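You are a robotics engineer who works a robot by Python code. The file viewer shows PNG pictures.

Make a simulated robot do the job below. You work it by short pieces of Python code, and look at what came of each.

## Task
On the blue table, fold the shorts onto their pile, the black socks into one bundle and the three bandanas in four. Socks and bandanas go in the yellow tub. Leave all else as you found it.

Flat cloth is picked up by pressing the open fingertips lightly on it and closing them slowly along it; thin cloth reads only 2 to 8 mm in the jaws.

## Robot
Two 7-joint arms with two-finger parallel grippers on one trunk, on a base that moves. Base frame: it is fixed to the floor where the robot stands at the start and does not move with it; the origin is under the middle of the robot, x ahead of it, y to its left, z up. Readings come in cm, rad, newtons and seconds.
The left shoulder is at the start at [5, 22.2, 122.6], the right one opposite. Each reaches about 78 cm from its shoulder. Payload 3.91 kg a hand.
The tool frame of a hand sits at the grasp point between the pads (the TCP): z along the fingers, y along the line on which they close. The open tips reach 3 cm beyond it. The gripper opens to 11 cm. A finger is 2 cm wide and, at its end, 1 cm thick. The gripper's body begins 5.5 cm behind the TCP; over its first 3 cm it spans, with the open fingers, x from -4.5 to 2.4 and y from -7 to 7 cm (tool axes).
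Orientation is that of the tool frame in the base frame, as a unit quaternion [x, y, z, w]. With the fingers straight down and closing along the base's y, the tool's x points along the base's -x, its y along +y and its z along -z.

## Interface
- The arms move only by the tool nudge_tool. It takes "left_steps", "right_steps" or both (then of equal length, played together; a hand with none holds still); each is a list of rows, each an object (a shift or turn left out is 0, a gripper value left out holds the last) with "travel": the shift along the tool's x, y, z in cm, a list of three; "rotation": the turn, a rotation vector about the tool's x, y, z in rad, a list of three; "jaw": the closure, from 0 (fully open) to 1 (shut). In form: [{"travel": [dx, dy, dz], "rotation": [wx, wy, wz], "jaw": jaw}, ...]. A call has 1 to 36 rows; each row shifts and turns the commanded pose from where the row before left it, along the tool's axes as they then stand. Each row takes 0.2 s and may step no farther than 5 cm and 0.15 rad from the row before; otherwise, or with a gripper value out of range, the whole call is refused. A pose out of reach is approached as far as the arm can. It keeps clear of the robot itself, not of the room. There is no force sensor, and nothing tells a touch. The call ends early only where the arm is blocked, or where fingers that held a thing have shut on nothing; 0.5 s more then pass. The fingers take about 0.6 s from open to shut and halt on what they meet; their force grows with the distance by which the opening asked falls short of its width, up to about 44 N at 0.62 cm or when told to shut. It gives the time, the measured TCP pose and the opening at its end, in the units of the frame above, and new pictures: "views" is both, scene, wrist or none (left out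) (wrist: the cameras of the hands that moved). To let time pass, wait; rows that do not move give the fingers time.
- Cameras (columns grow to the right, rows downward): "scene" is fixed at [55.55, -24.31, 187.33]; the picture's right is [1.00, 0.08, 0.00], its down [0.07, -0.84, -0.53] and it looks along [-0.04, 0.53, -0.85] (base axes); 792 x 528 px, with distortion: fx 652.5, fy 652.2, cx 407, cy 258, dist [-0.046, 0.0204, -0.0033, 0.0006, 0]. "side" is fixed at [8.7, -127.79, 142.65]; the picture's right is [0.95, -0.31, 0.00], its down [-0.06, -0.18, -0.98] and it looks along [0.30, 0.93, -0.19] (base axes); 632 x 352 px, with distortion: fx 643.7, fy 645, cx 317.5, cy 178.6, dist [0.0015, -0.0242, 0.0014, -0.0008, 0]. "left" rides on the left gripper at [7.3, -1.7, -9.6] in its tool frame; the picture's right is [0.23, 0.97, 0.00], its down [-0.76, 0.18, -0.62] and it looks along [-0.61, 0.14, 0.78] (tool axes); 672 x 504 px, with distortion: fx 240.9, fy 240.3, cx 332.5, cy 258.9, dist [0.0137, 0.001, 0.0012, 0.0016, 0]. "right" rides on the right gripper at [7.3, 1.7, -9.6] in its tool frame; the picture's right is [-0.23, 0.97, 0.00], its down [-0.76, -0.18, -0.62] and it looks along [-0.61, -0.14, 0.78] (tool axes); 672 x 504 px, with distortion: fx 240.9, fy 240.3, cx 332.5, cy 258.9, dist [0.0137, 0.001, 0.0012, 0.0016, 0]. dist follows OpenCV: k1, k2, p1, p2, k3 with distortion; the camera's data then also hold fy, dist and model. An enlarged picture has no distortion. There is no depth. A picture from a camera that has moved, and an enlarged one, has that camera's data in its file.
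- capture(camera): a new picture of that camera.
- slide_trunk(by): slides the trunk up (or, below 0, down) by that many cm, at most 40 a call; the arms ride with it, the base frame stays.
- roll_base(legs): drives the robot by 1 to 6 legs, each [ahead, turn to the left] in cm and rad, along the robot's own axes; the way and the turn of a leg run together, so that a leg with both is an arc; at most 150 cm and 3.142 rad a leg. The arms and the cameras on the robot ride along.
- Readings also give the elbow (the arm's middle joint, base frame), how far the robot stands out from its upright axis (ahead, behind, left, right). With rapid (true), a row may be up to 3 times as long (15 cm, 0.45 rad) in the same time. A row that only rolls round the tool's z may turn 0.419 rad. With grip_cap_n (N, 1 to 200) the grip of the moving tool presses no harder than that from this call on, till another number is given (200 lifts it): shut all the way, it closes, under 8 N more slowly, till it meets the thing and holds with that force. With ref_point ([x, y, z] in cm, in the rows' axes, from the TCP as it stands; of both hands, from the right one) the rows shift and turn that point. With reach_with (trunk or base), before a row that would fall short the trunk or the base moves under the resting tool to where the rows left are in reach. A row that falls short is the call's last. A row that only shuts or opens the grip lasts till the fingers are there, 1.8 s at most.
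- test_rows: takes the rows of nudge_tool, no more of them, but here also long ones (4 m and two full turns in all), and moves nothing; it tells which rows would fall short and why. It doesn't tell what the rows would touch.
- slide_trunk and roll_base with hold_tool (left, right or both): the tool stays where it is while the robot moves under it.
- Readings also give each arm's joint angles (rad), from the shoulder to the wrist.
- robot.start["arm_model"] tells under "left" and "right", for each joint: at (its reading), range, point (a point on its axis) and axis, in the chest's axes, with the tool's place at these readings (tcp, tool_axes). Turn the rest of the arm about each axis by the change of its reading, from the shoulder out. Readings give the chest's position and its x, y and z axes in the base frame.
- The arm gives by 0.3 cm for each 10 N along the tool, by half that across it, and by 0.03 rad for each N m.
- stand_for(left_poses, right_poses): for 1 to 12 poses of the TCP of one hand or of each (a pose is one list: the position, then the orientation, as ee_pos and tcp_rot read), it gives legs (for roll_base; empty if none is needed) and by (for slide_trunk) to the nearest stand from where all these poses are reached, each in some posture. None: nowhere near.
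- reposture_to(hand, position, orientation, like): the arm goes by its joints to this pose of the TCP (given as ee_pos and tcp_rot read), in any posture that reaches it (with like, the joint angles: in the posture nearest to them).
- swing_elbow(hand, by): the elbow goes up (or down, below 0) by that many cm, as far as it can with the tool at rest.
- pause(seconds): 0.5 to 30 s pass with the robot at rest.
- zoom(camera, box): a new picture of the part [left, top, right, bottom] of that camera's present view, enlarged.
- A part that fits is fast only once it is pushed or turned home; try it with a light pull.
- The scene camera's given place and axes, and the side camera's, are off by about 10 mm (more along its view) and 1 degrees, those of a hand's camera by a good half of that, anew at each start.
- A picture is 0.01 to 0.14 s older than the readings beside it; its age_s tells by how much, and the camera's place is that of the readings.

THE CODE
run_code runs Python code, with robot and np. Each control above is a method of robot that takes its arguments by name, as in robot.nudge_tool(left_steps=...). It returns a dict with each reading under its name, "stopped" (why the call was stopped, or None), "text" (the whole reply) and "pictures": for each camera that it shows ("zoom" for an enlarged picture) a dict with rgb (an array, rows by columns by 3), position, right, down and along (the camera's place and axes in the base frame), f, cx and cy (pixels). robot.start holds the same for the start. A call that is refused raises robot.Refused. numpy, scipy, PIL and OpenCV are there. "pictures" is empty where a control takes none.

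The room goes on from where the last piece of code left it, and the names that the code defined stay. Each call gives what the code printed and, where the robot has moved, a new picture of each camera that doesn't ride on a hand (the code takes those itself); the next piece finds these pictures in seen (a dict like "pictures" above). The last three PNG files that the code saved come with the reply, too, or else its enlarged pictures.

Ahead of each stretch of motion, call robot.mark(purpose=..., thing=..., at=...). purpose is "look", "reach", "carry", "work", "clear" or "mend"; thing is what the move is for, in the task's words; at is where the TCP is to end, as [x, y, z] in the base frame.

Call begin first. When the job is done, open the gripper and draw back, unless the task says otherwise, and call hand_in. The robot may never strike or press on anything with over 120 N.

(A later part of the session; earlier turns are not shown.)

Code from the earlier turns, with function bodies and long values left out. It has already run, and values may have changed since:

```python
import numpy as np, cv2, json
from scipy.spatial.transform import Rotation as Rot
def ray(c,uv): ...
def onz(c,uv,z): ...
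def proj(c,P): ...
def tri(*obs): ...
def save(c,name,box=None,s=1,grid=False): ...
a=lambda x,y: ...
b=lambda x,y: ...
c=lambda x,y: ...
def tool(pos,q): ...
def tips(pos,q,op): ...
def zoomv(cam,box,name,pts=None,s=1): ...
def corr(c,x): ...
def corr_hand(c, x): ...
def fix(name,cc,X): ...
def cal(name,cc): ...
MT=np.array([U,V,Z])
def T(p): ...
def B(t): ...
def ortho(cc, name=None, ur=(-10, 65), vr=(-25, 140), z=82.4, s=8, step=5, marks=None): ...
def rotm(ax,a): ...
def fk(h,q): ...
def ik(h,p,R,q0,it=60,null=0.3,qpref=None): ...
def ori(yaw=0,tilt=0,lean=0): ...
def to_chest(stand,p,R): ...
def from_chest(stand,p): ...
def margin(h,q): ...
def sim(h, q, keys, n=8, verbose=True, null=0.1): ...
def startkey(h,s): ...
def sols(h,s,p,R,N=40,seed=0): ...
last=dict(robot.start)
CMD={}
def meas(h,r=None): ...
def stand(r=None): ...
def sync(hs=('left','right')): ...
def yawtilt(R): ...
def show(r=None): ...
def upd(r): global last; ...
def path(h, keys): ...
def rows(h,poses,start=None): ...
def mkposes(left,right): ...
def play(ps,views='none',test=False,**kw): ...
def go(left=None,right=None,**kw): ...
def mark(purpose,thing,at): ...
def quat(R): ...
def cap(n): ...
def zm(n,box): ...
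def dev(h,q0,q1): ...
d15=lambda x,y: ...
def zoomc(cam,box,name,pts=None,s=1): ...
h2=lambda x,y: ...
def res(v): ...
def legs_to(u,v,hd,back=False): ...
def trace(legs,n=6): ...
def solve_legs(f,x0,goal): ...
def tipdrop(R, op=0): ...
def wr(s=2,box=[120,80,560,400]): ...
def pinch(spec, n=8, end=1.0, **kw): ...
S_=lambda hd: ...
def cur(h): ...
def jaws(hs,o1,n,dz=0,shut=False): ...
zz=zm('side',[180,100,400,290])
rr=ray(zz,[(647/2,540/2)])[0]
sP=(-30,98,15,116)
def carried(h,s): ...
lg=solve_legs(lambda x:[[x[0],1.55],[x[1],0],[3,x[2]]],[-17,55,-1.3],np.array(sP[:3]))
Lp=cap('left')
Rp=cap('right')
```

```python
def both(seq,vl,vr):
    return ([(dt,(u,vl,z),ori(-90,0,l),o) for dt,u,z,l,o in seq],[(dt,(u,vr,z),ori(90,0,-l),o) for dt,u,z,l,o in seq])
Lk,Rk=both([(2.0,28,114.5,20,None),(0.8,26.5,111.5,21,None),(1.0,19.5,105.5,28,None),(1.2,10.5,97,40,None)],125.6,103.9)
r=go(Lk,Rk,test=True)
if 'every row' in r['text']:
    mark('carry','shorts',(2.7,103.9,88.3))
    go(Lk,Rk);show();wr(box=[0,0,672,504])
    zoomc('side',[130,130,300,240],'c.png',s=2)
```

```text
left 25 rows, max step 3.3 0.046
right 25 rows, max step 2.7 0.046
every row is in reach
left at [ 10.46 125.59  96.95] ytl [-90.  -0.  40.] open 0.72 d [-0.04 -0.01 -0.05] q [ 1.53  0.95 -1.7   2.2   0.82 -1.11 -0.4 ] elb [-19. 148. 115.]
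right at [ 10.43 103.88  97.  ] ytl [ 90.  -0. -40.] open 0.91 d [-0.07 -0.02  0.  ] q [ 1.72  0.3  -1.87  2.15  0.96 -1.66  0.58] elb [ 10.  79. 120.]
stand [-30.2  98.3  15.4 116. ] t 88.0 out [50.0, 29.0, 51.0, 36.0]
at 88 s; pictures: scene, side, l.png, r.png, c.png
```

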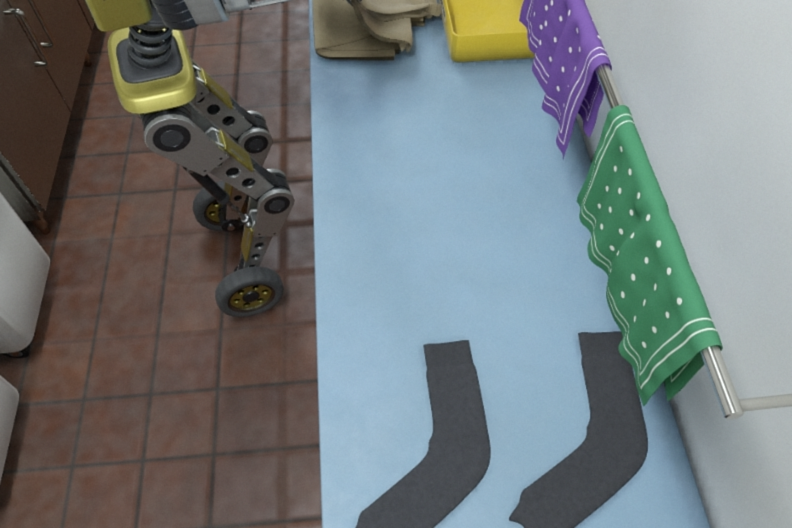

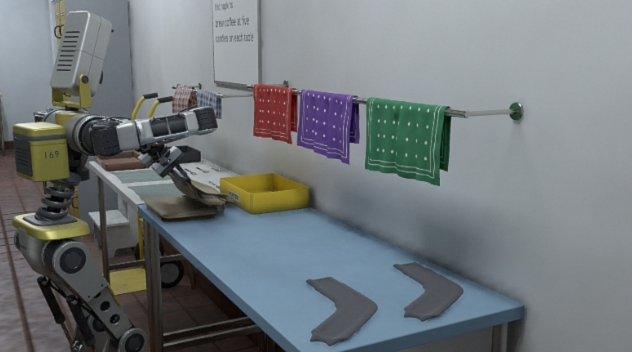

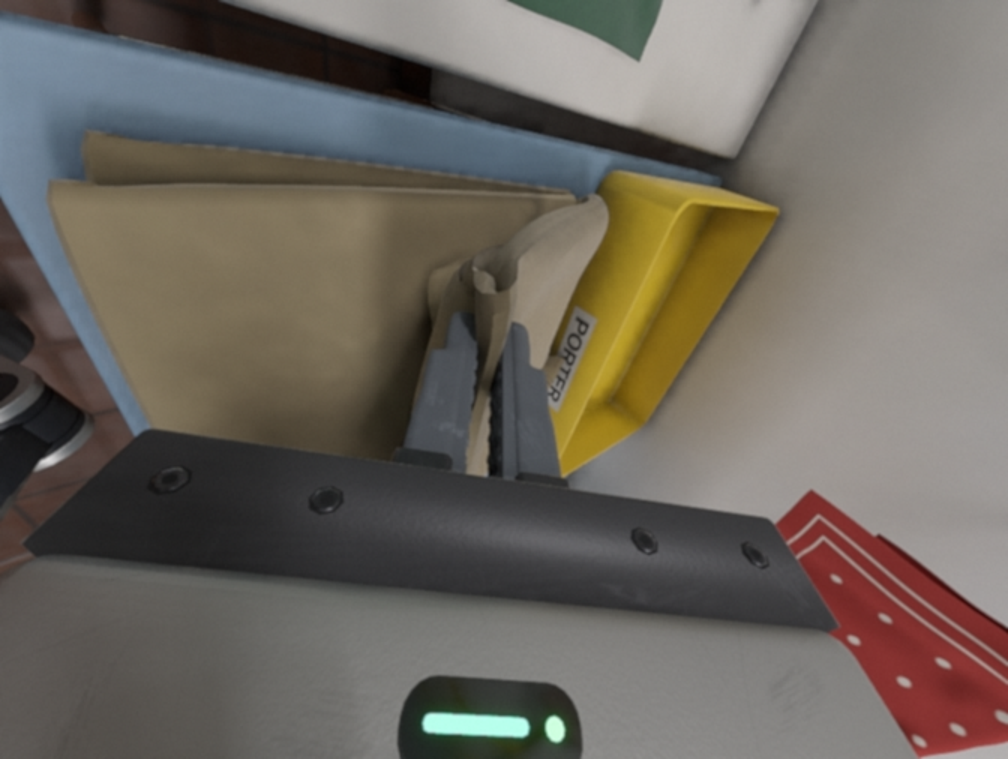

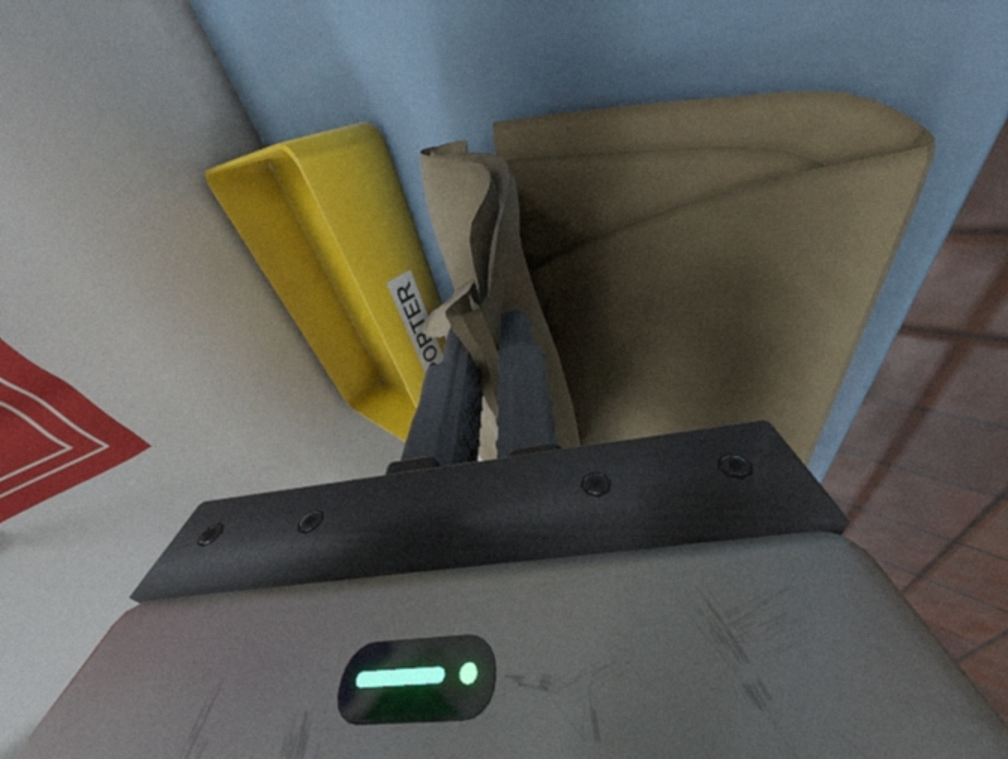

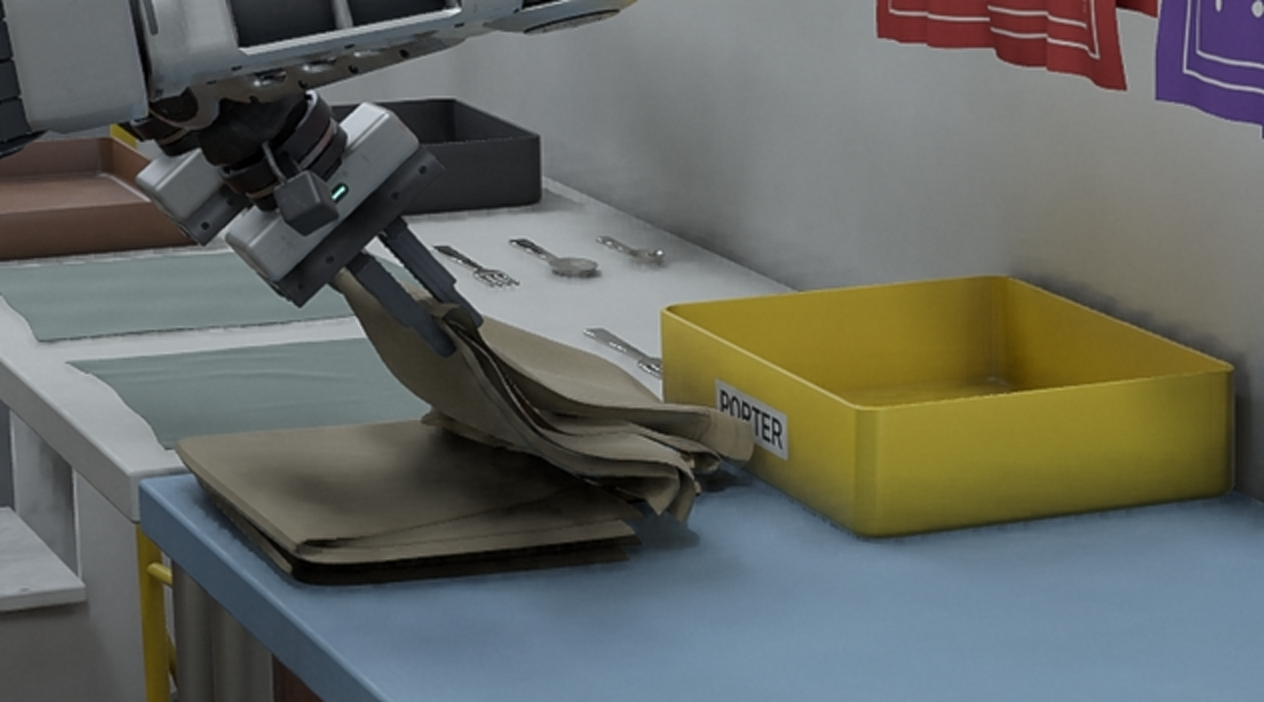

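```python
zoomc('left',[240,110,440,260],'a.png',s=2)
zoomc('right',[240,70,440,260],'b.png',s=2)
zoomc('side',[165,180,245,225],'c.png',s=2)
```

```text
at 88 s; pictures: a.png, b.png, c.png
```

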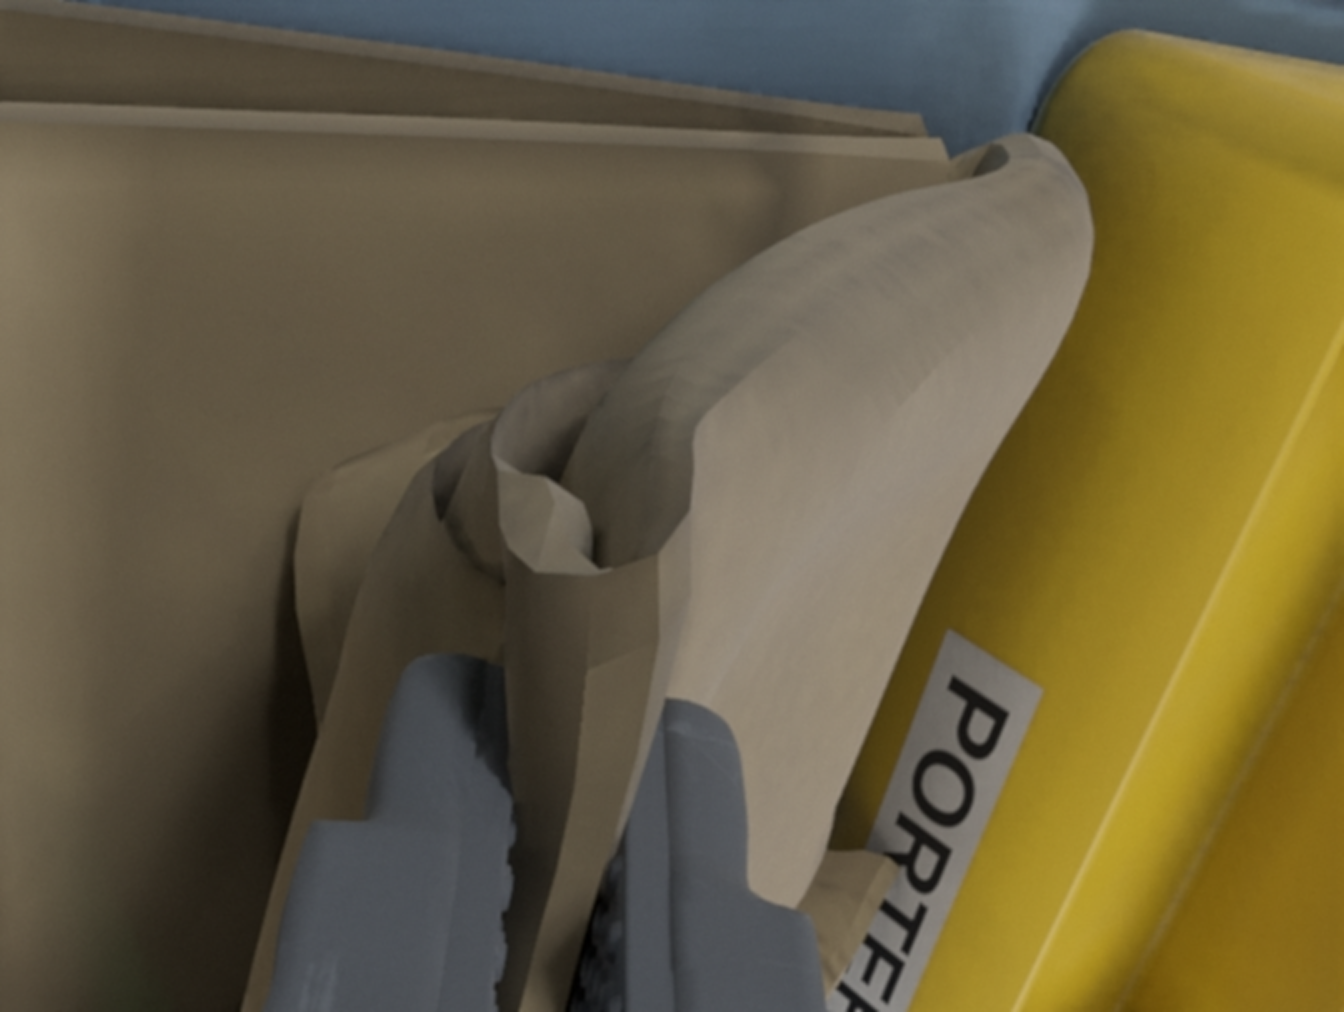

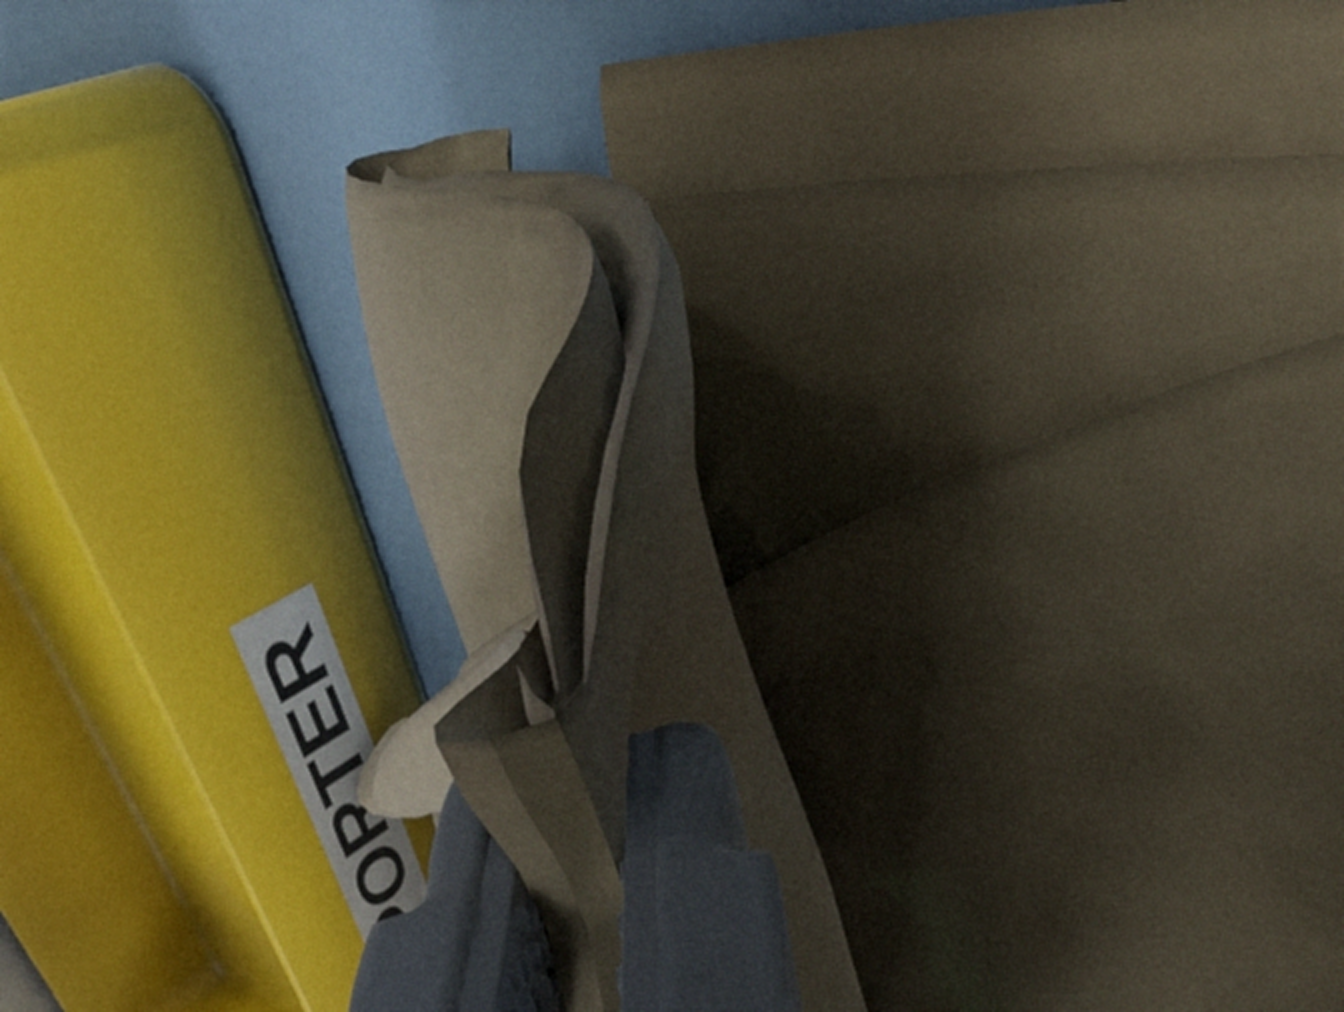

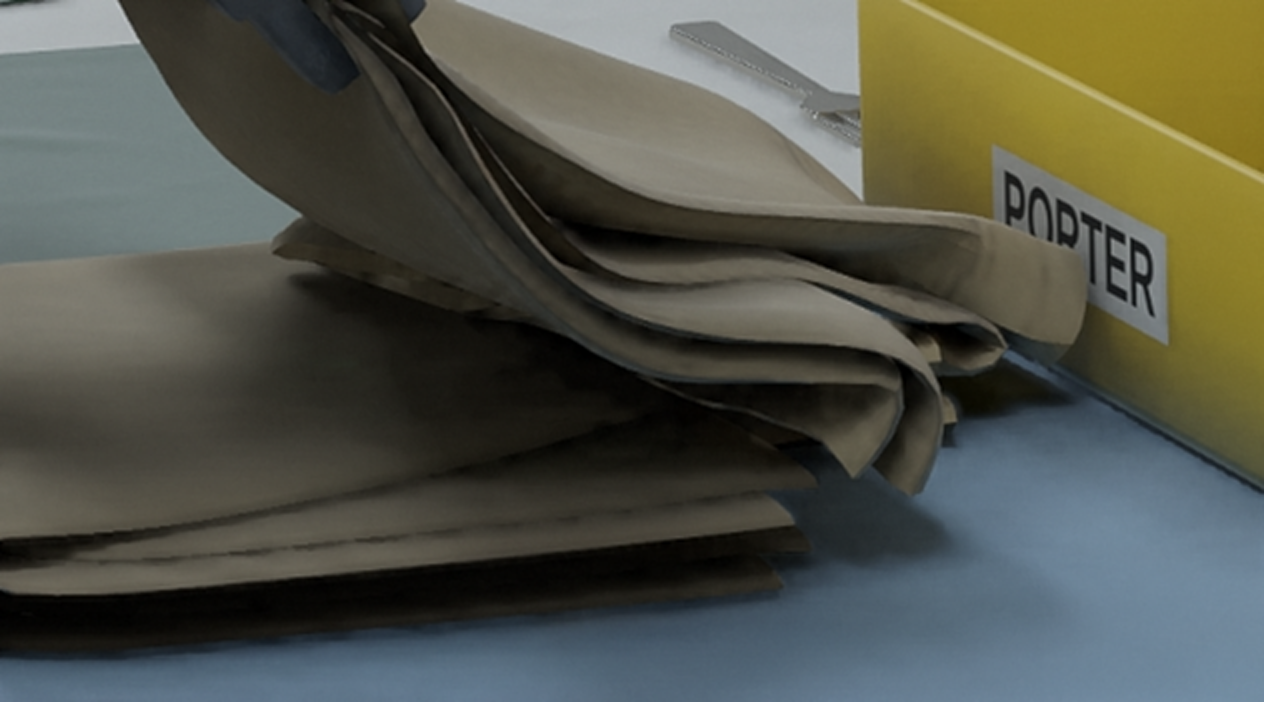

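```python
za=zm('left',[240,110,440,260]);zc=zm('side',[165,180,245,225]);zb=zm('right',[240,70,440,260])
p,e=tri((za,h2(303,495)),(zc,h2(275,245)));print('tuck corner',T(p),e, T(onz(za,[h2(303,495),h2(300,560),h2(318,720)],85)))
p,e=tri((zb,h2(508,132)),(zc,h2(918,492)));print('hem outer',T(p),e)
zs=zm('side',[130,110,330,240])
for n,o in{'hem inner':[(Lp,d15(366,222)),(zs,h2(277,395))],'hem outer':[(Rp,d15(614,126)),(zs,h2(485,442))],'hem2 outer':[(Rp,d15(555,104)),(zs,h2(552,456))]}.items():
    p,e=tri(*o);print(n,T(p),e)
```

```text
tuck corner [ 15.79 123.8   85.22] [0.05489857837911972, 0.0548985783791016] [[ 15.87 123.71  85.  ]
 [ 15.94 122.73  85.  ]
 [ 16.58 119.99  85.  ]]
hem outer [23.21 98.26 83.41] [0.39785650817480805, 0.3978565081747907]
hem inner [  6.24 112.77  93.35] [0.16135184515650608, 0.16135184515652046]
hem outer [12.58 88.68 94.11] [0.2405087560213071, 0.24050875602131408]
hem2 outer [16.66 87.84 92.9 ] [0.27596735386648674, 0.27596735386647414]
at 88 s; pictures: 120_zoom.png, 121_zoom.png, 122_zoom.png
```

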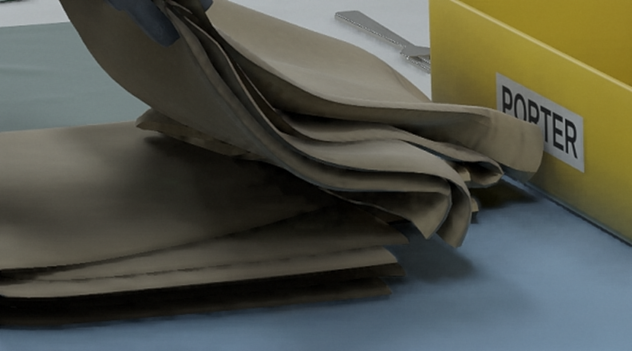

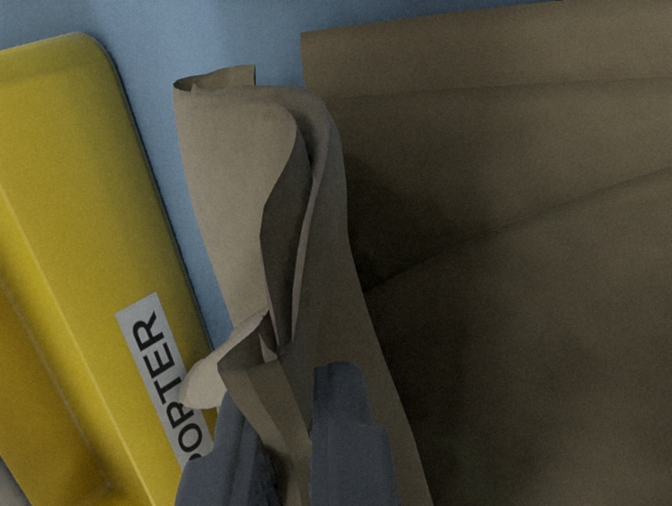

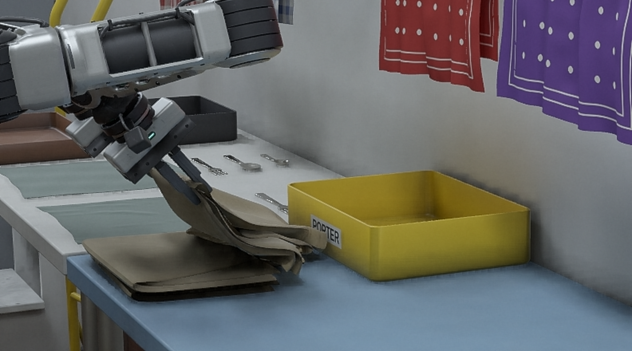

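```python
Lk,Rk=both([(1.0,17,104.5,38,None),(1.0,24.5,107,38,None)],125.6,103.9)
mark('mend','shorts',(24.5,103.9,107))
go(Lk,Rk);show()
zoomc('left',[200,100,480,300],'a.png',s=1.5)
zoomc('right',[200,60,480,260],'b.png',s=1.5)
zoomc('side',[150,140,280,225],'c.png',s=2)
```

```text
left at [ 24.48 125.64 106.94] ytl [-90.  -0.  38.] open 0.72 d [-0.02  0.04 -0.06] q [ 1.7   0.6  -1.57  1.55  1.23 -1.15 -0.8 ] elb [-11. 142. 120.]
right at [ 24.47 103.96 106.98] ytl [ 90.  -0. -38.] open 0.91 d [-0.03  0.06 -0.02] q [ 1.85  0.42 -1.73  1.7   1.16 -1.48  0.  ] elb [  9.  75. 124.]
stand [-30.2  98.4  15.4 116.1] t 90.3 out [63.0, 29.0, 43.0, 39.0]
at 91 s; pictures: scene, side, a.png, b.png, c.png
```

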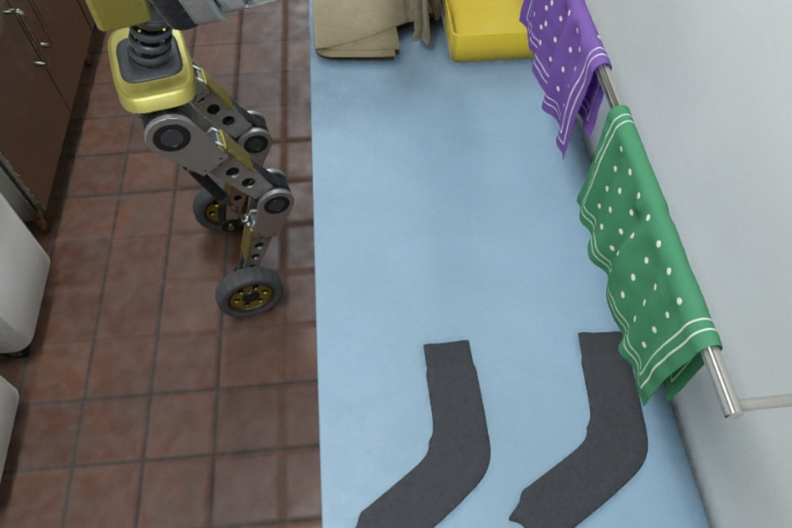

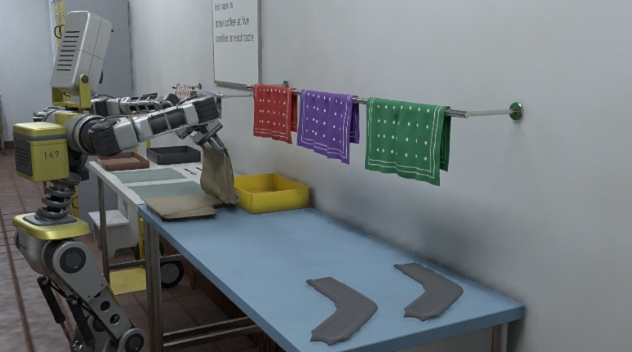

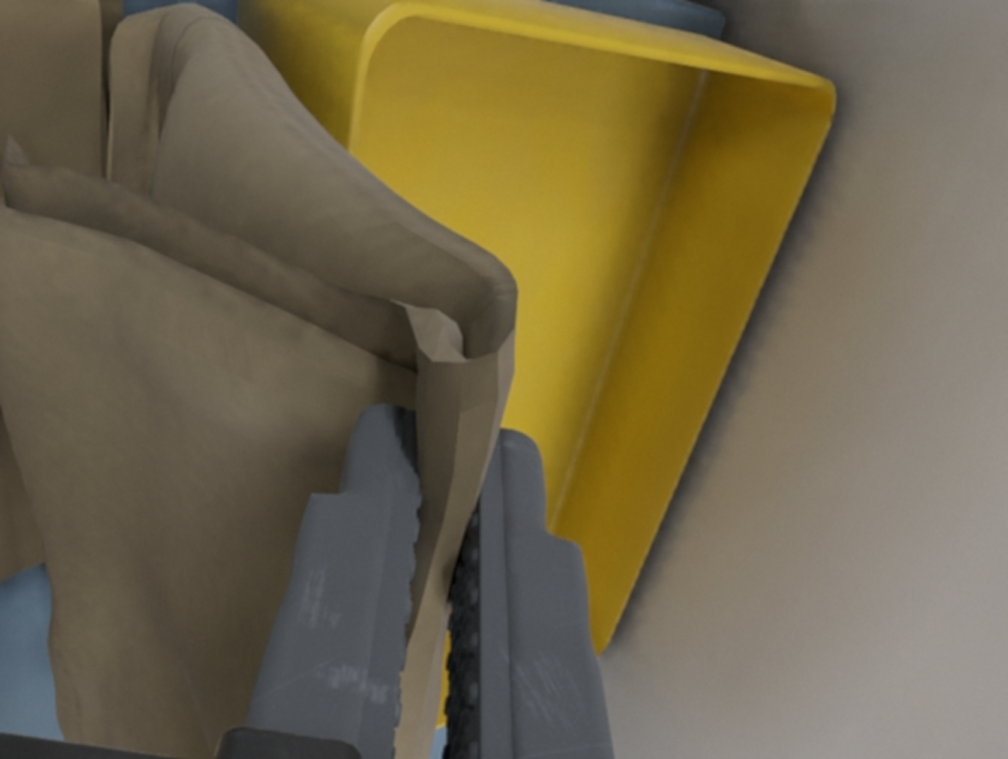

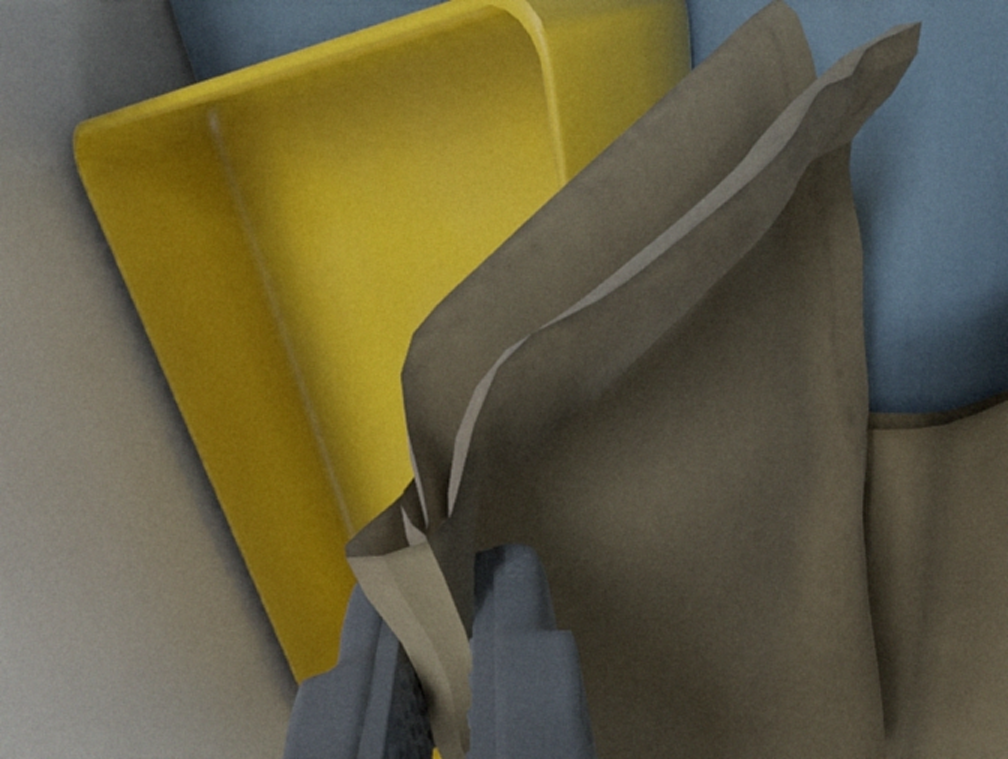

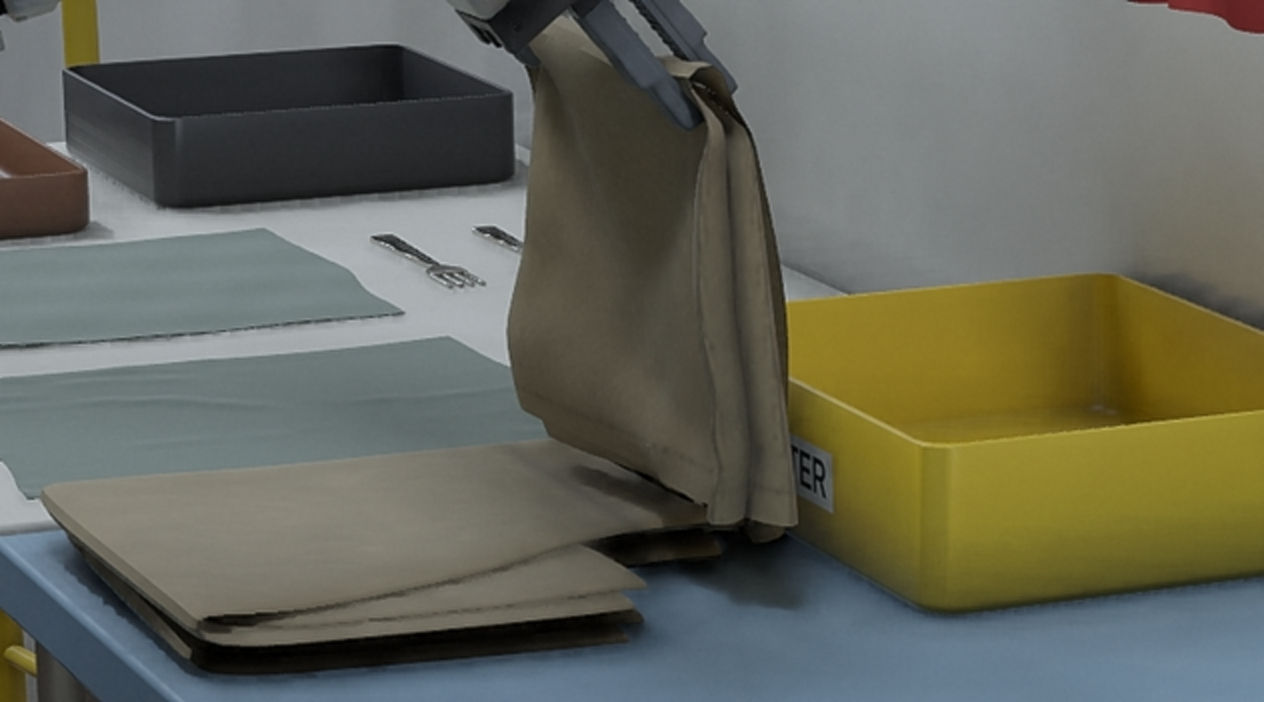

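```python
Lk,Rk=both([(0.6,24.5,105.0,38,None),(0.8,19.5,102.8,39,None),(1.2,10,95.8,44,None),(1.2,2.7,88.6,50,None)],125.6,103.9)
r=go(Lk,Rk,test=True)
if 'every row' in r['text']:
    mark('carry','shorts',(2.7,103.9,88.6))
    go(Lk,Rk);show()
    zoomc('left',[140,40,540,320],'a.png',s=1.5)
    zoomc('right',[140,20,540,300],'b.png',s=1.5)
    zoomc('side',[130,160,250,235],'c.png',s=2)
```

```text
left 19 rows, max step 2.3 0.023
right 19 rows, max step 2.3 0.023
every row is in reach
left at [  2.76 125.6   88.62] ytl [-90.   0.  50.] open 0.72 d [0.06 0.   0.02] q [ 1.18  1.11 -1.85  2.4   0.05 -1.05 -0.07] elb [-25. 150. 110.]
right at [  2.7  103.92  88.58] ytl [ 90.  -0. -50.] open 0.91 d [-0.    0.02 -0.02] q [ 1.52 -0.02 -2.14  2.17  0.72 -1.89  1.02] elb [  9.  88. 114.]
stand [-30.2  98.3  15.4 116.1] t 96.3 out [42.0, 29.0, 54.0, 29.0]
at 96 s; pictures: scene, side, a.png, b.png, c.png
```

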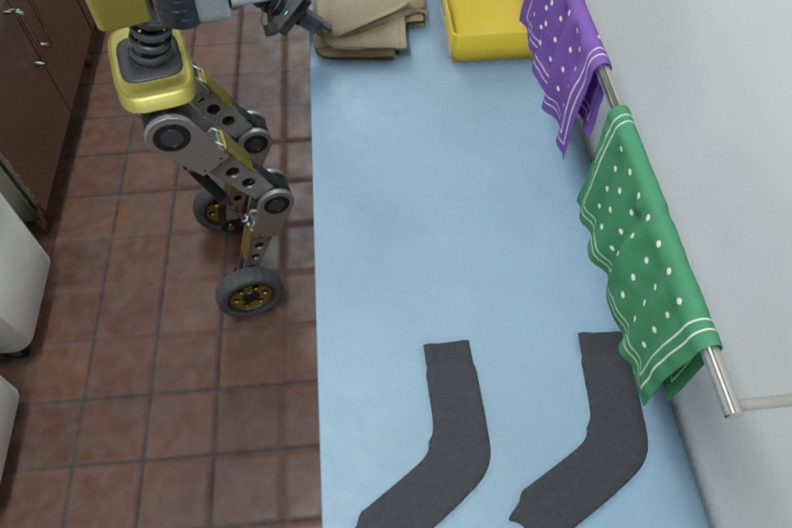

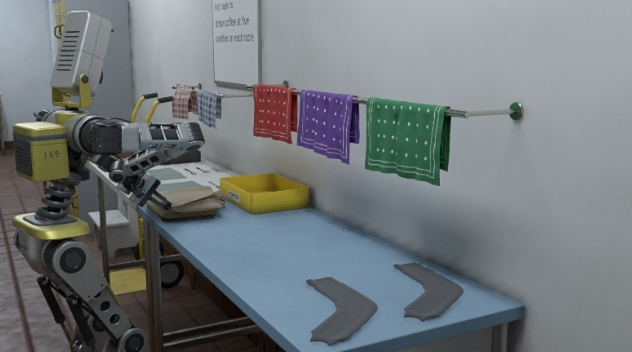

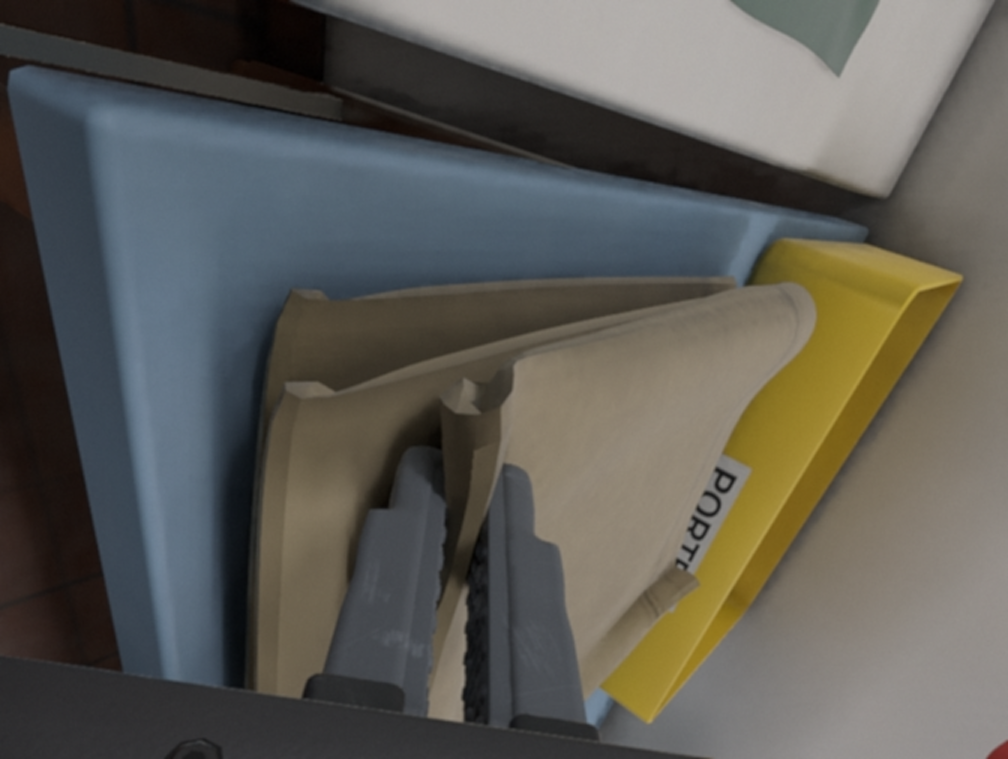

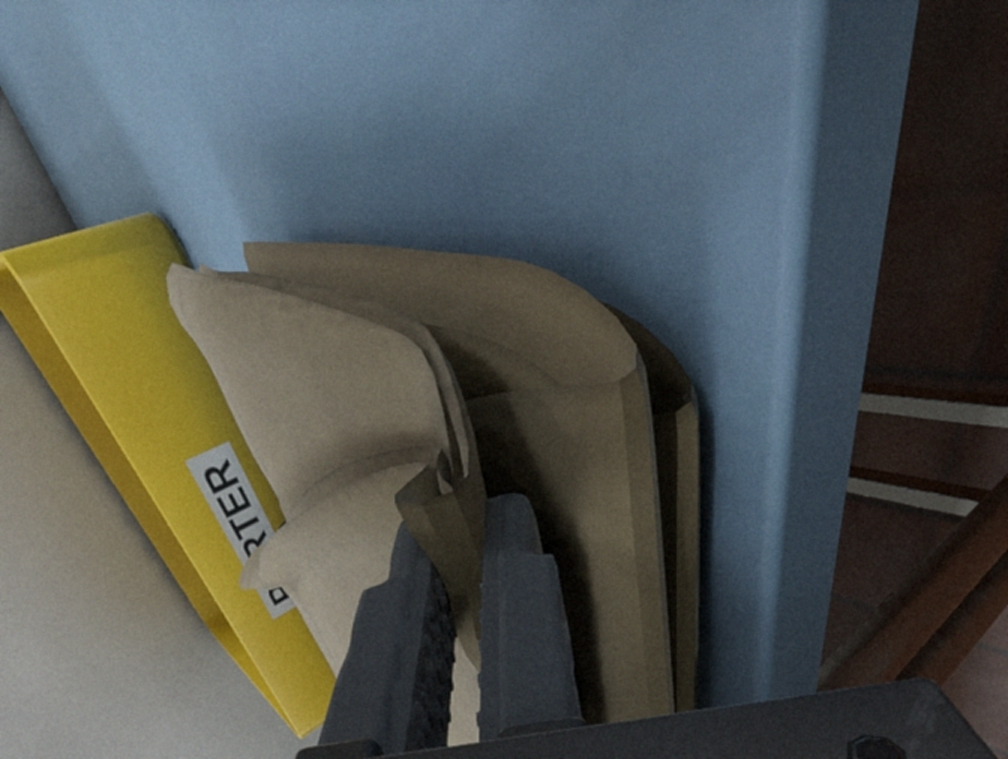

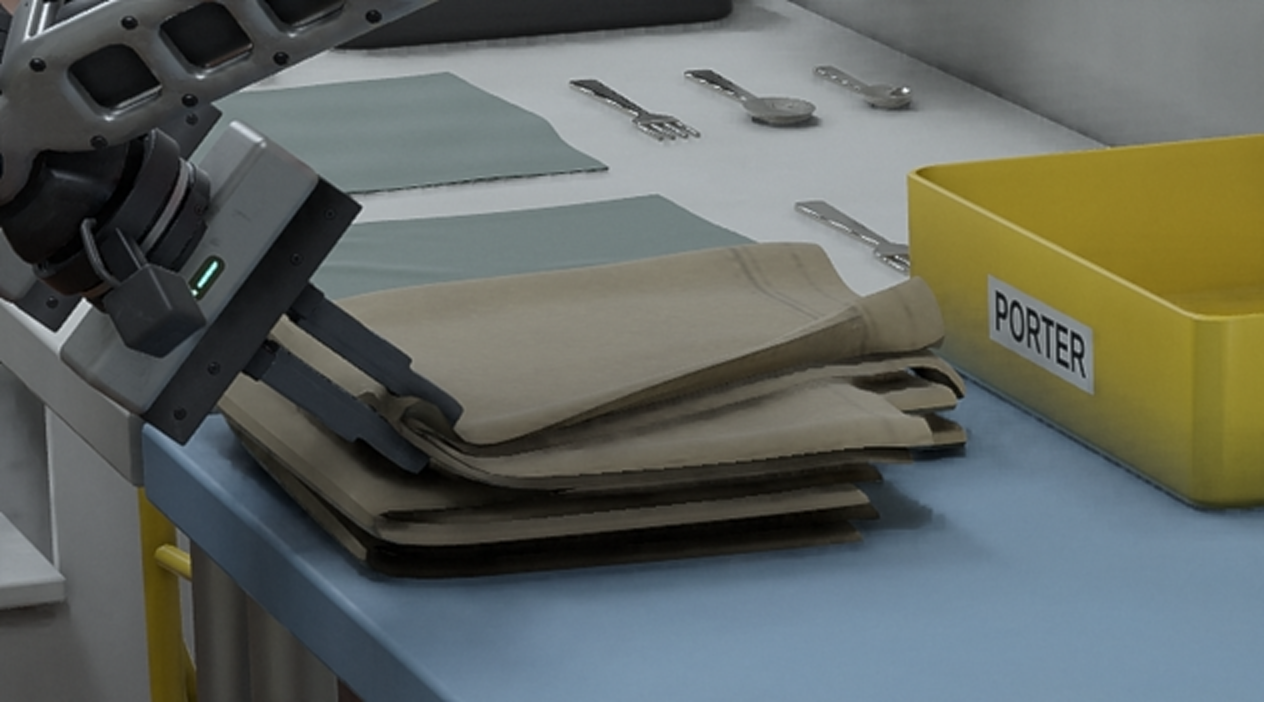

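```python
Lk,Rk=both([(0.6,3.3,89.3,50,3.2),(1.0,-1.2,90.0,46,3.2),(0.8,-2.0,95,32,3.2)],125.6,103.9)
r=go(Lk,Rk,test=True)
if 'every row' in r['text']:
    mark('clear','shorts',(-2,103.9,95))
    go(Lk,Rk);show()
    zoomc('left',[60,40,600,320],'a.png',s=1.5)
    zoomc('right',[100,20,600,320],'b.png',s=1.5)
    zoomc('side',[130,160,250,235],'c.png',s=2)
```

```text
left 12 rows, max step 1.7 0.083
right 12 rows, max step 1.7 0.083
left hand would fall short: row 8, 9, 10, 11, 12 (row 8: joint 4 at its end (1 is at the shoulder); short by 0.8 cm and 0.017 rad; the last pose is in reach with the trunk moved by 5.0 cm; with reach_with the robot looks for a place from which the rows are in reach)
at 96 s; pictures: scene, side
```

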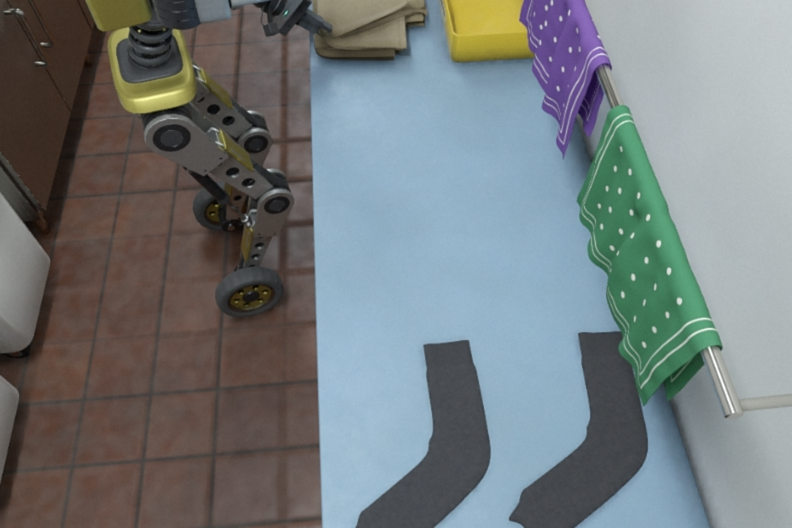

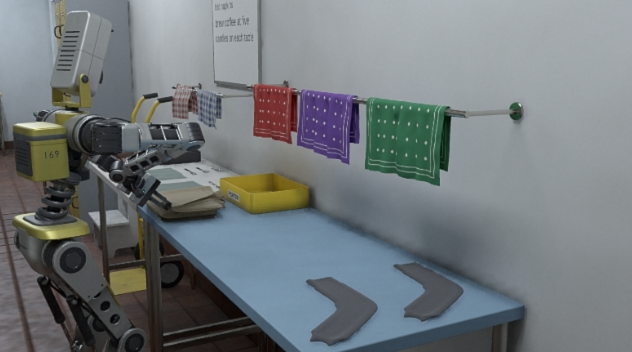

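```python
Lk=[(0.6,(3.3,125.6,89.3),None,3.2),(1.0,(1.3,131.2,90),ori(-90,0,46),3.2),(0.8,(3,132,96),ori(-90,0,30),3.2)]
Rk=[(0.6,(3.3,103.9,89.3),None,3.2),(1.0,(1.3,98.3,90),ori(90,0,-46),3.2),(0.8,(3,97.5,96),ori(90,0,-30),3.2)]
r=go(Lk,Rk,test=True)
if 'every row' in r['text']:
    mark('clear','shorts',(3,97.5,96))
    go(Lk,Rk);show()
    zoomc('left',[60,60,600,400],'a.png',s=1.5)
    zoomc('right',[100,60,600,400],'b.png',s=1.5)
    zoomc('side',[130,160,250,235],'c.png',s=2)
```

```text
left 12 rows, max step 2.1 0.095
right 12 rows, max step 2.1 0.095
every row is in reach
left at [  2.97 132.    95.98] ytl [-90.  -0.  30.] open 3.19 d [-0.03 -0.   -0.02] q [ 1.57  1.26 -1.71  2.31  1.06 -1.11 -0.67] elb [-28. 151. 116.]
right at [ 2.93 97.52 96.02] ytl [ 90.  -0. -30.] open 3.23 d [-0.07  0.02  0.02] q [ 1.81  0.41 -1.93  2.45  1.13 -1.59  0.78] elb [ 10.  76. 122.]
stand [-30.2  98.4  15.4 116. ] t 99.2 out [45.0, 29.0, 56.0, 39.0]
at 99 s; pictures: scene, side, a.png, b.png, c.png
```

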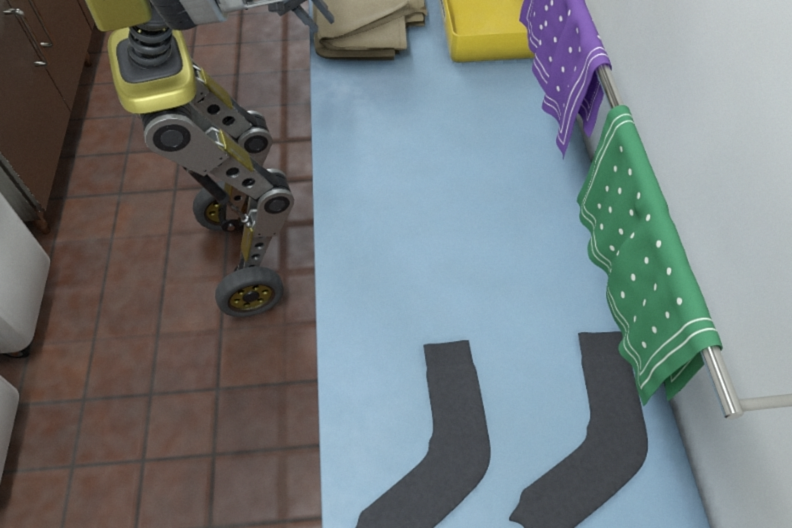

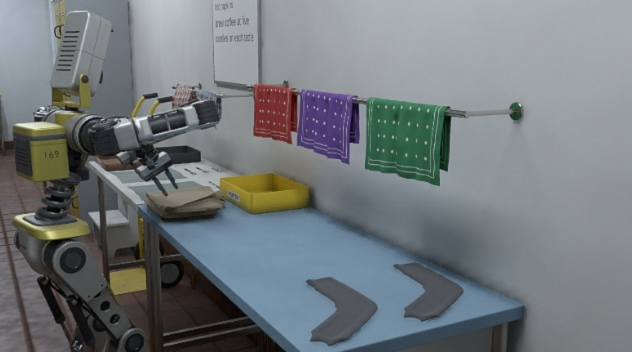

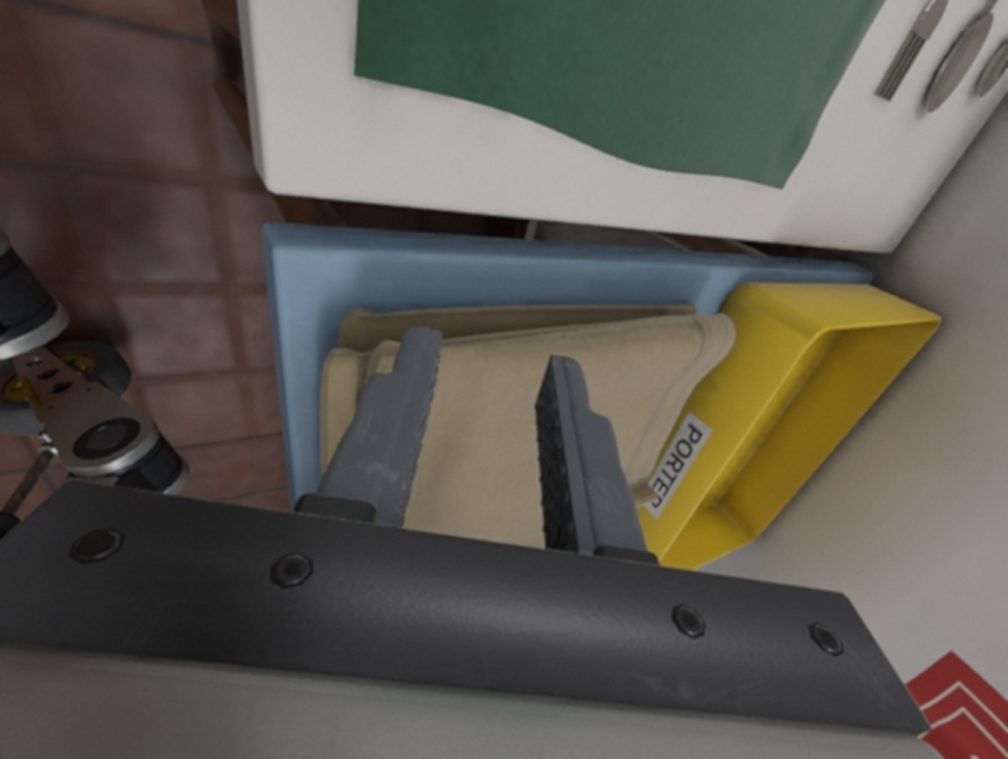

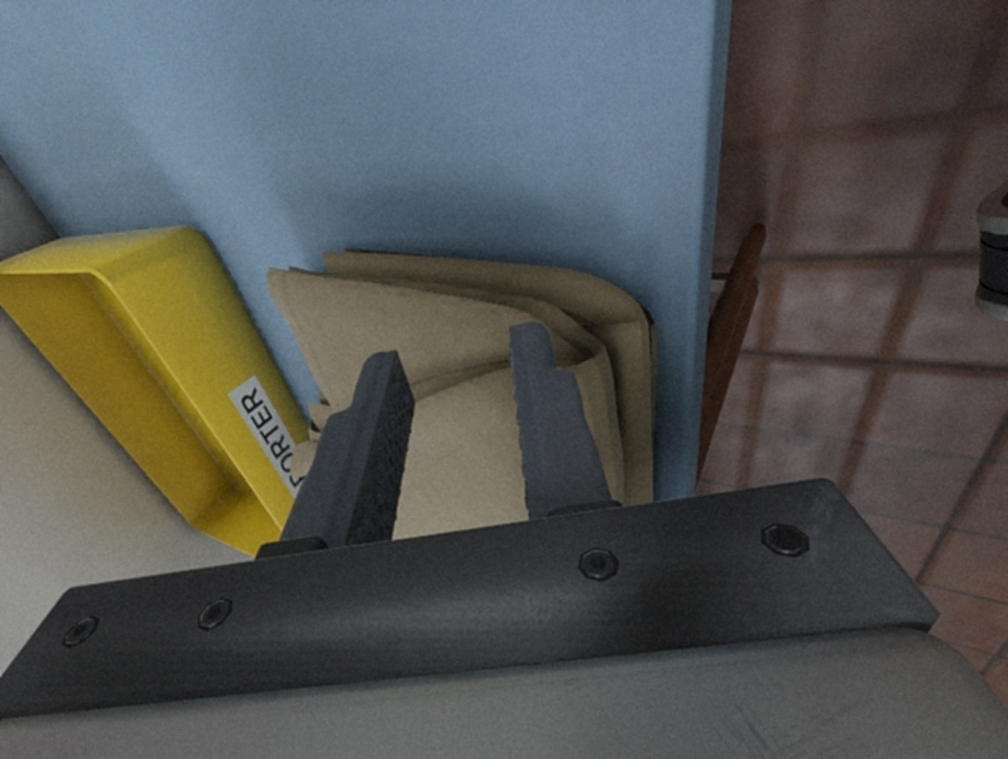

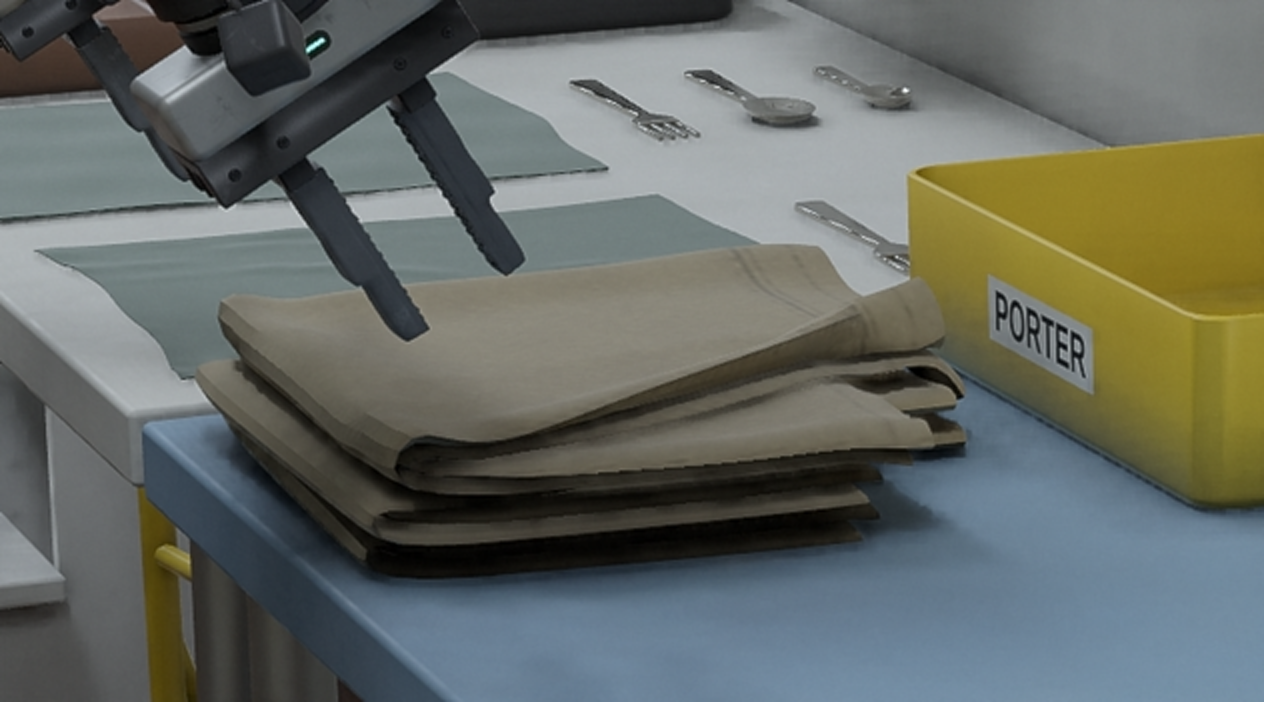

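```python
zc=zm('side',[130,160,250,235]);za=zm('left',[60,60,600,400])
for n,uv in{'curl top':(918,281),'curl base':(940,342),'band corner':(858,300),'flat band':(850,290),'loop':(815,246)}.items():
    o=T(zc['position']);d=MT@ray(zc,[h2(*uv)])[0]
    print(n,[(o+d*(u-o[0])/d[0]).round(1).tolist() for u in(24.5,28,28.6)])
ortho(zm('scene',[300,0,460,70]),'a.png',ur=(-2,36),vr=(94,126),s=24,step=2,z=86)
zoomc('side',[195,175,235,205],'c.png',s=1.5)
```

```text
curl top [[24.5, 103.4, 90.7], [28.0, 113.2, 88.4], [28.6, 114.9, 88.0]]
curl base [[24.5, 101.0, 88.7], [28.0, 110.7, 86.3], [28.6, 112.4, 85.9]]
band corner [[24.5, 110.6, 88.5], [28.0, 120.8, 86.1], [28.6, 122.5, 85.7]]
flat band [[24.5, 111.6, 88.7], [28.0, 121.8, 86.3], [28.6, 123.5, 85.9]]
loop [[24.5, 115.8, 89.7], [28.0, 126.2, 87.4], [28.6, 128.0, 87.0]]
at 99 s; pictures: a.png, c.png
```

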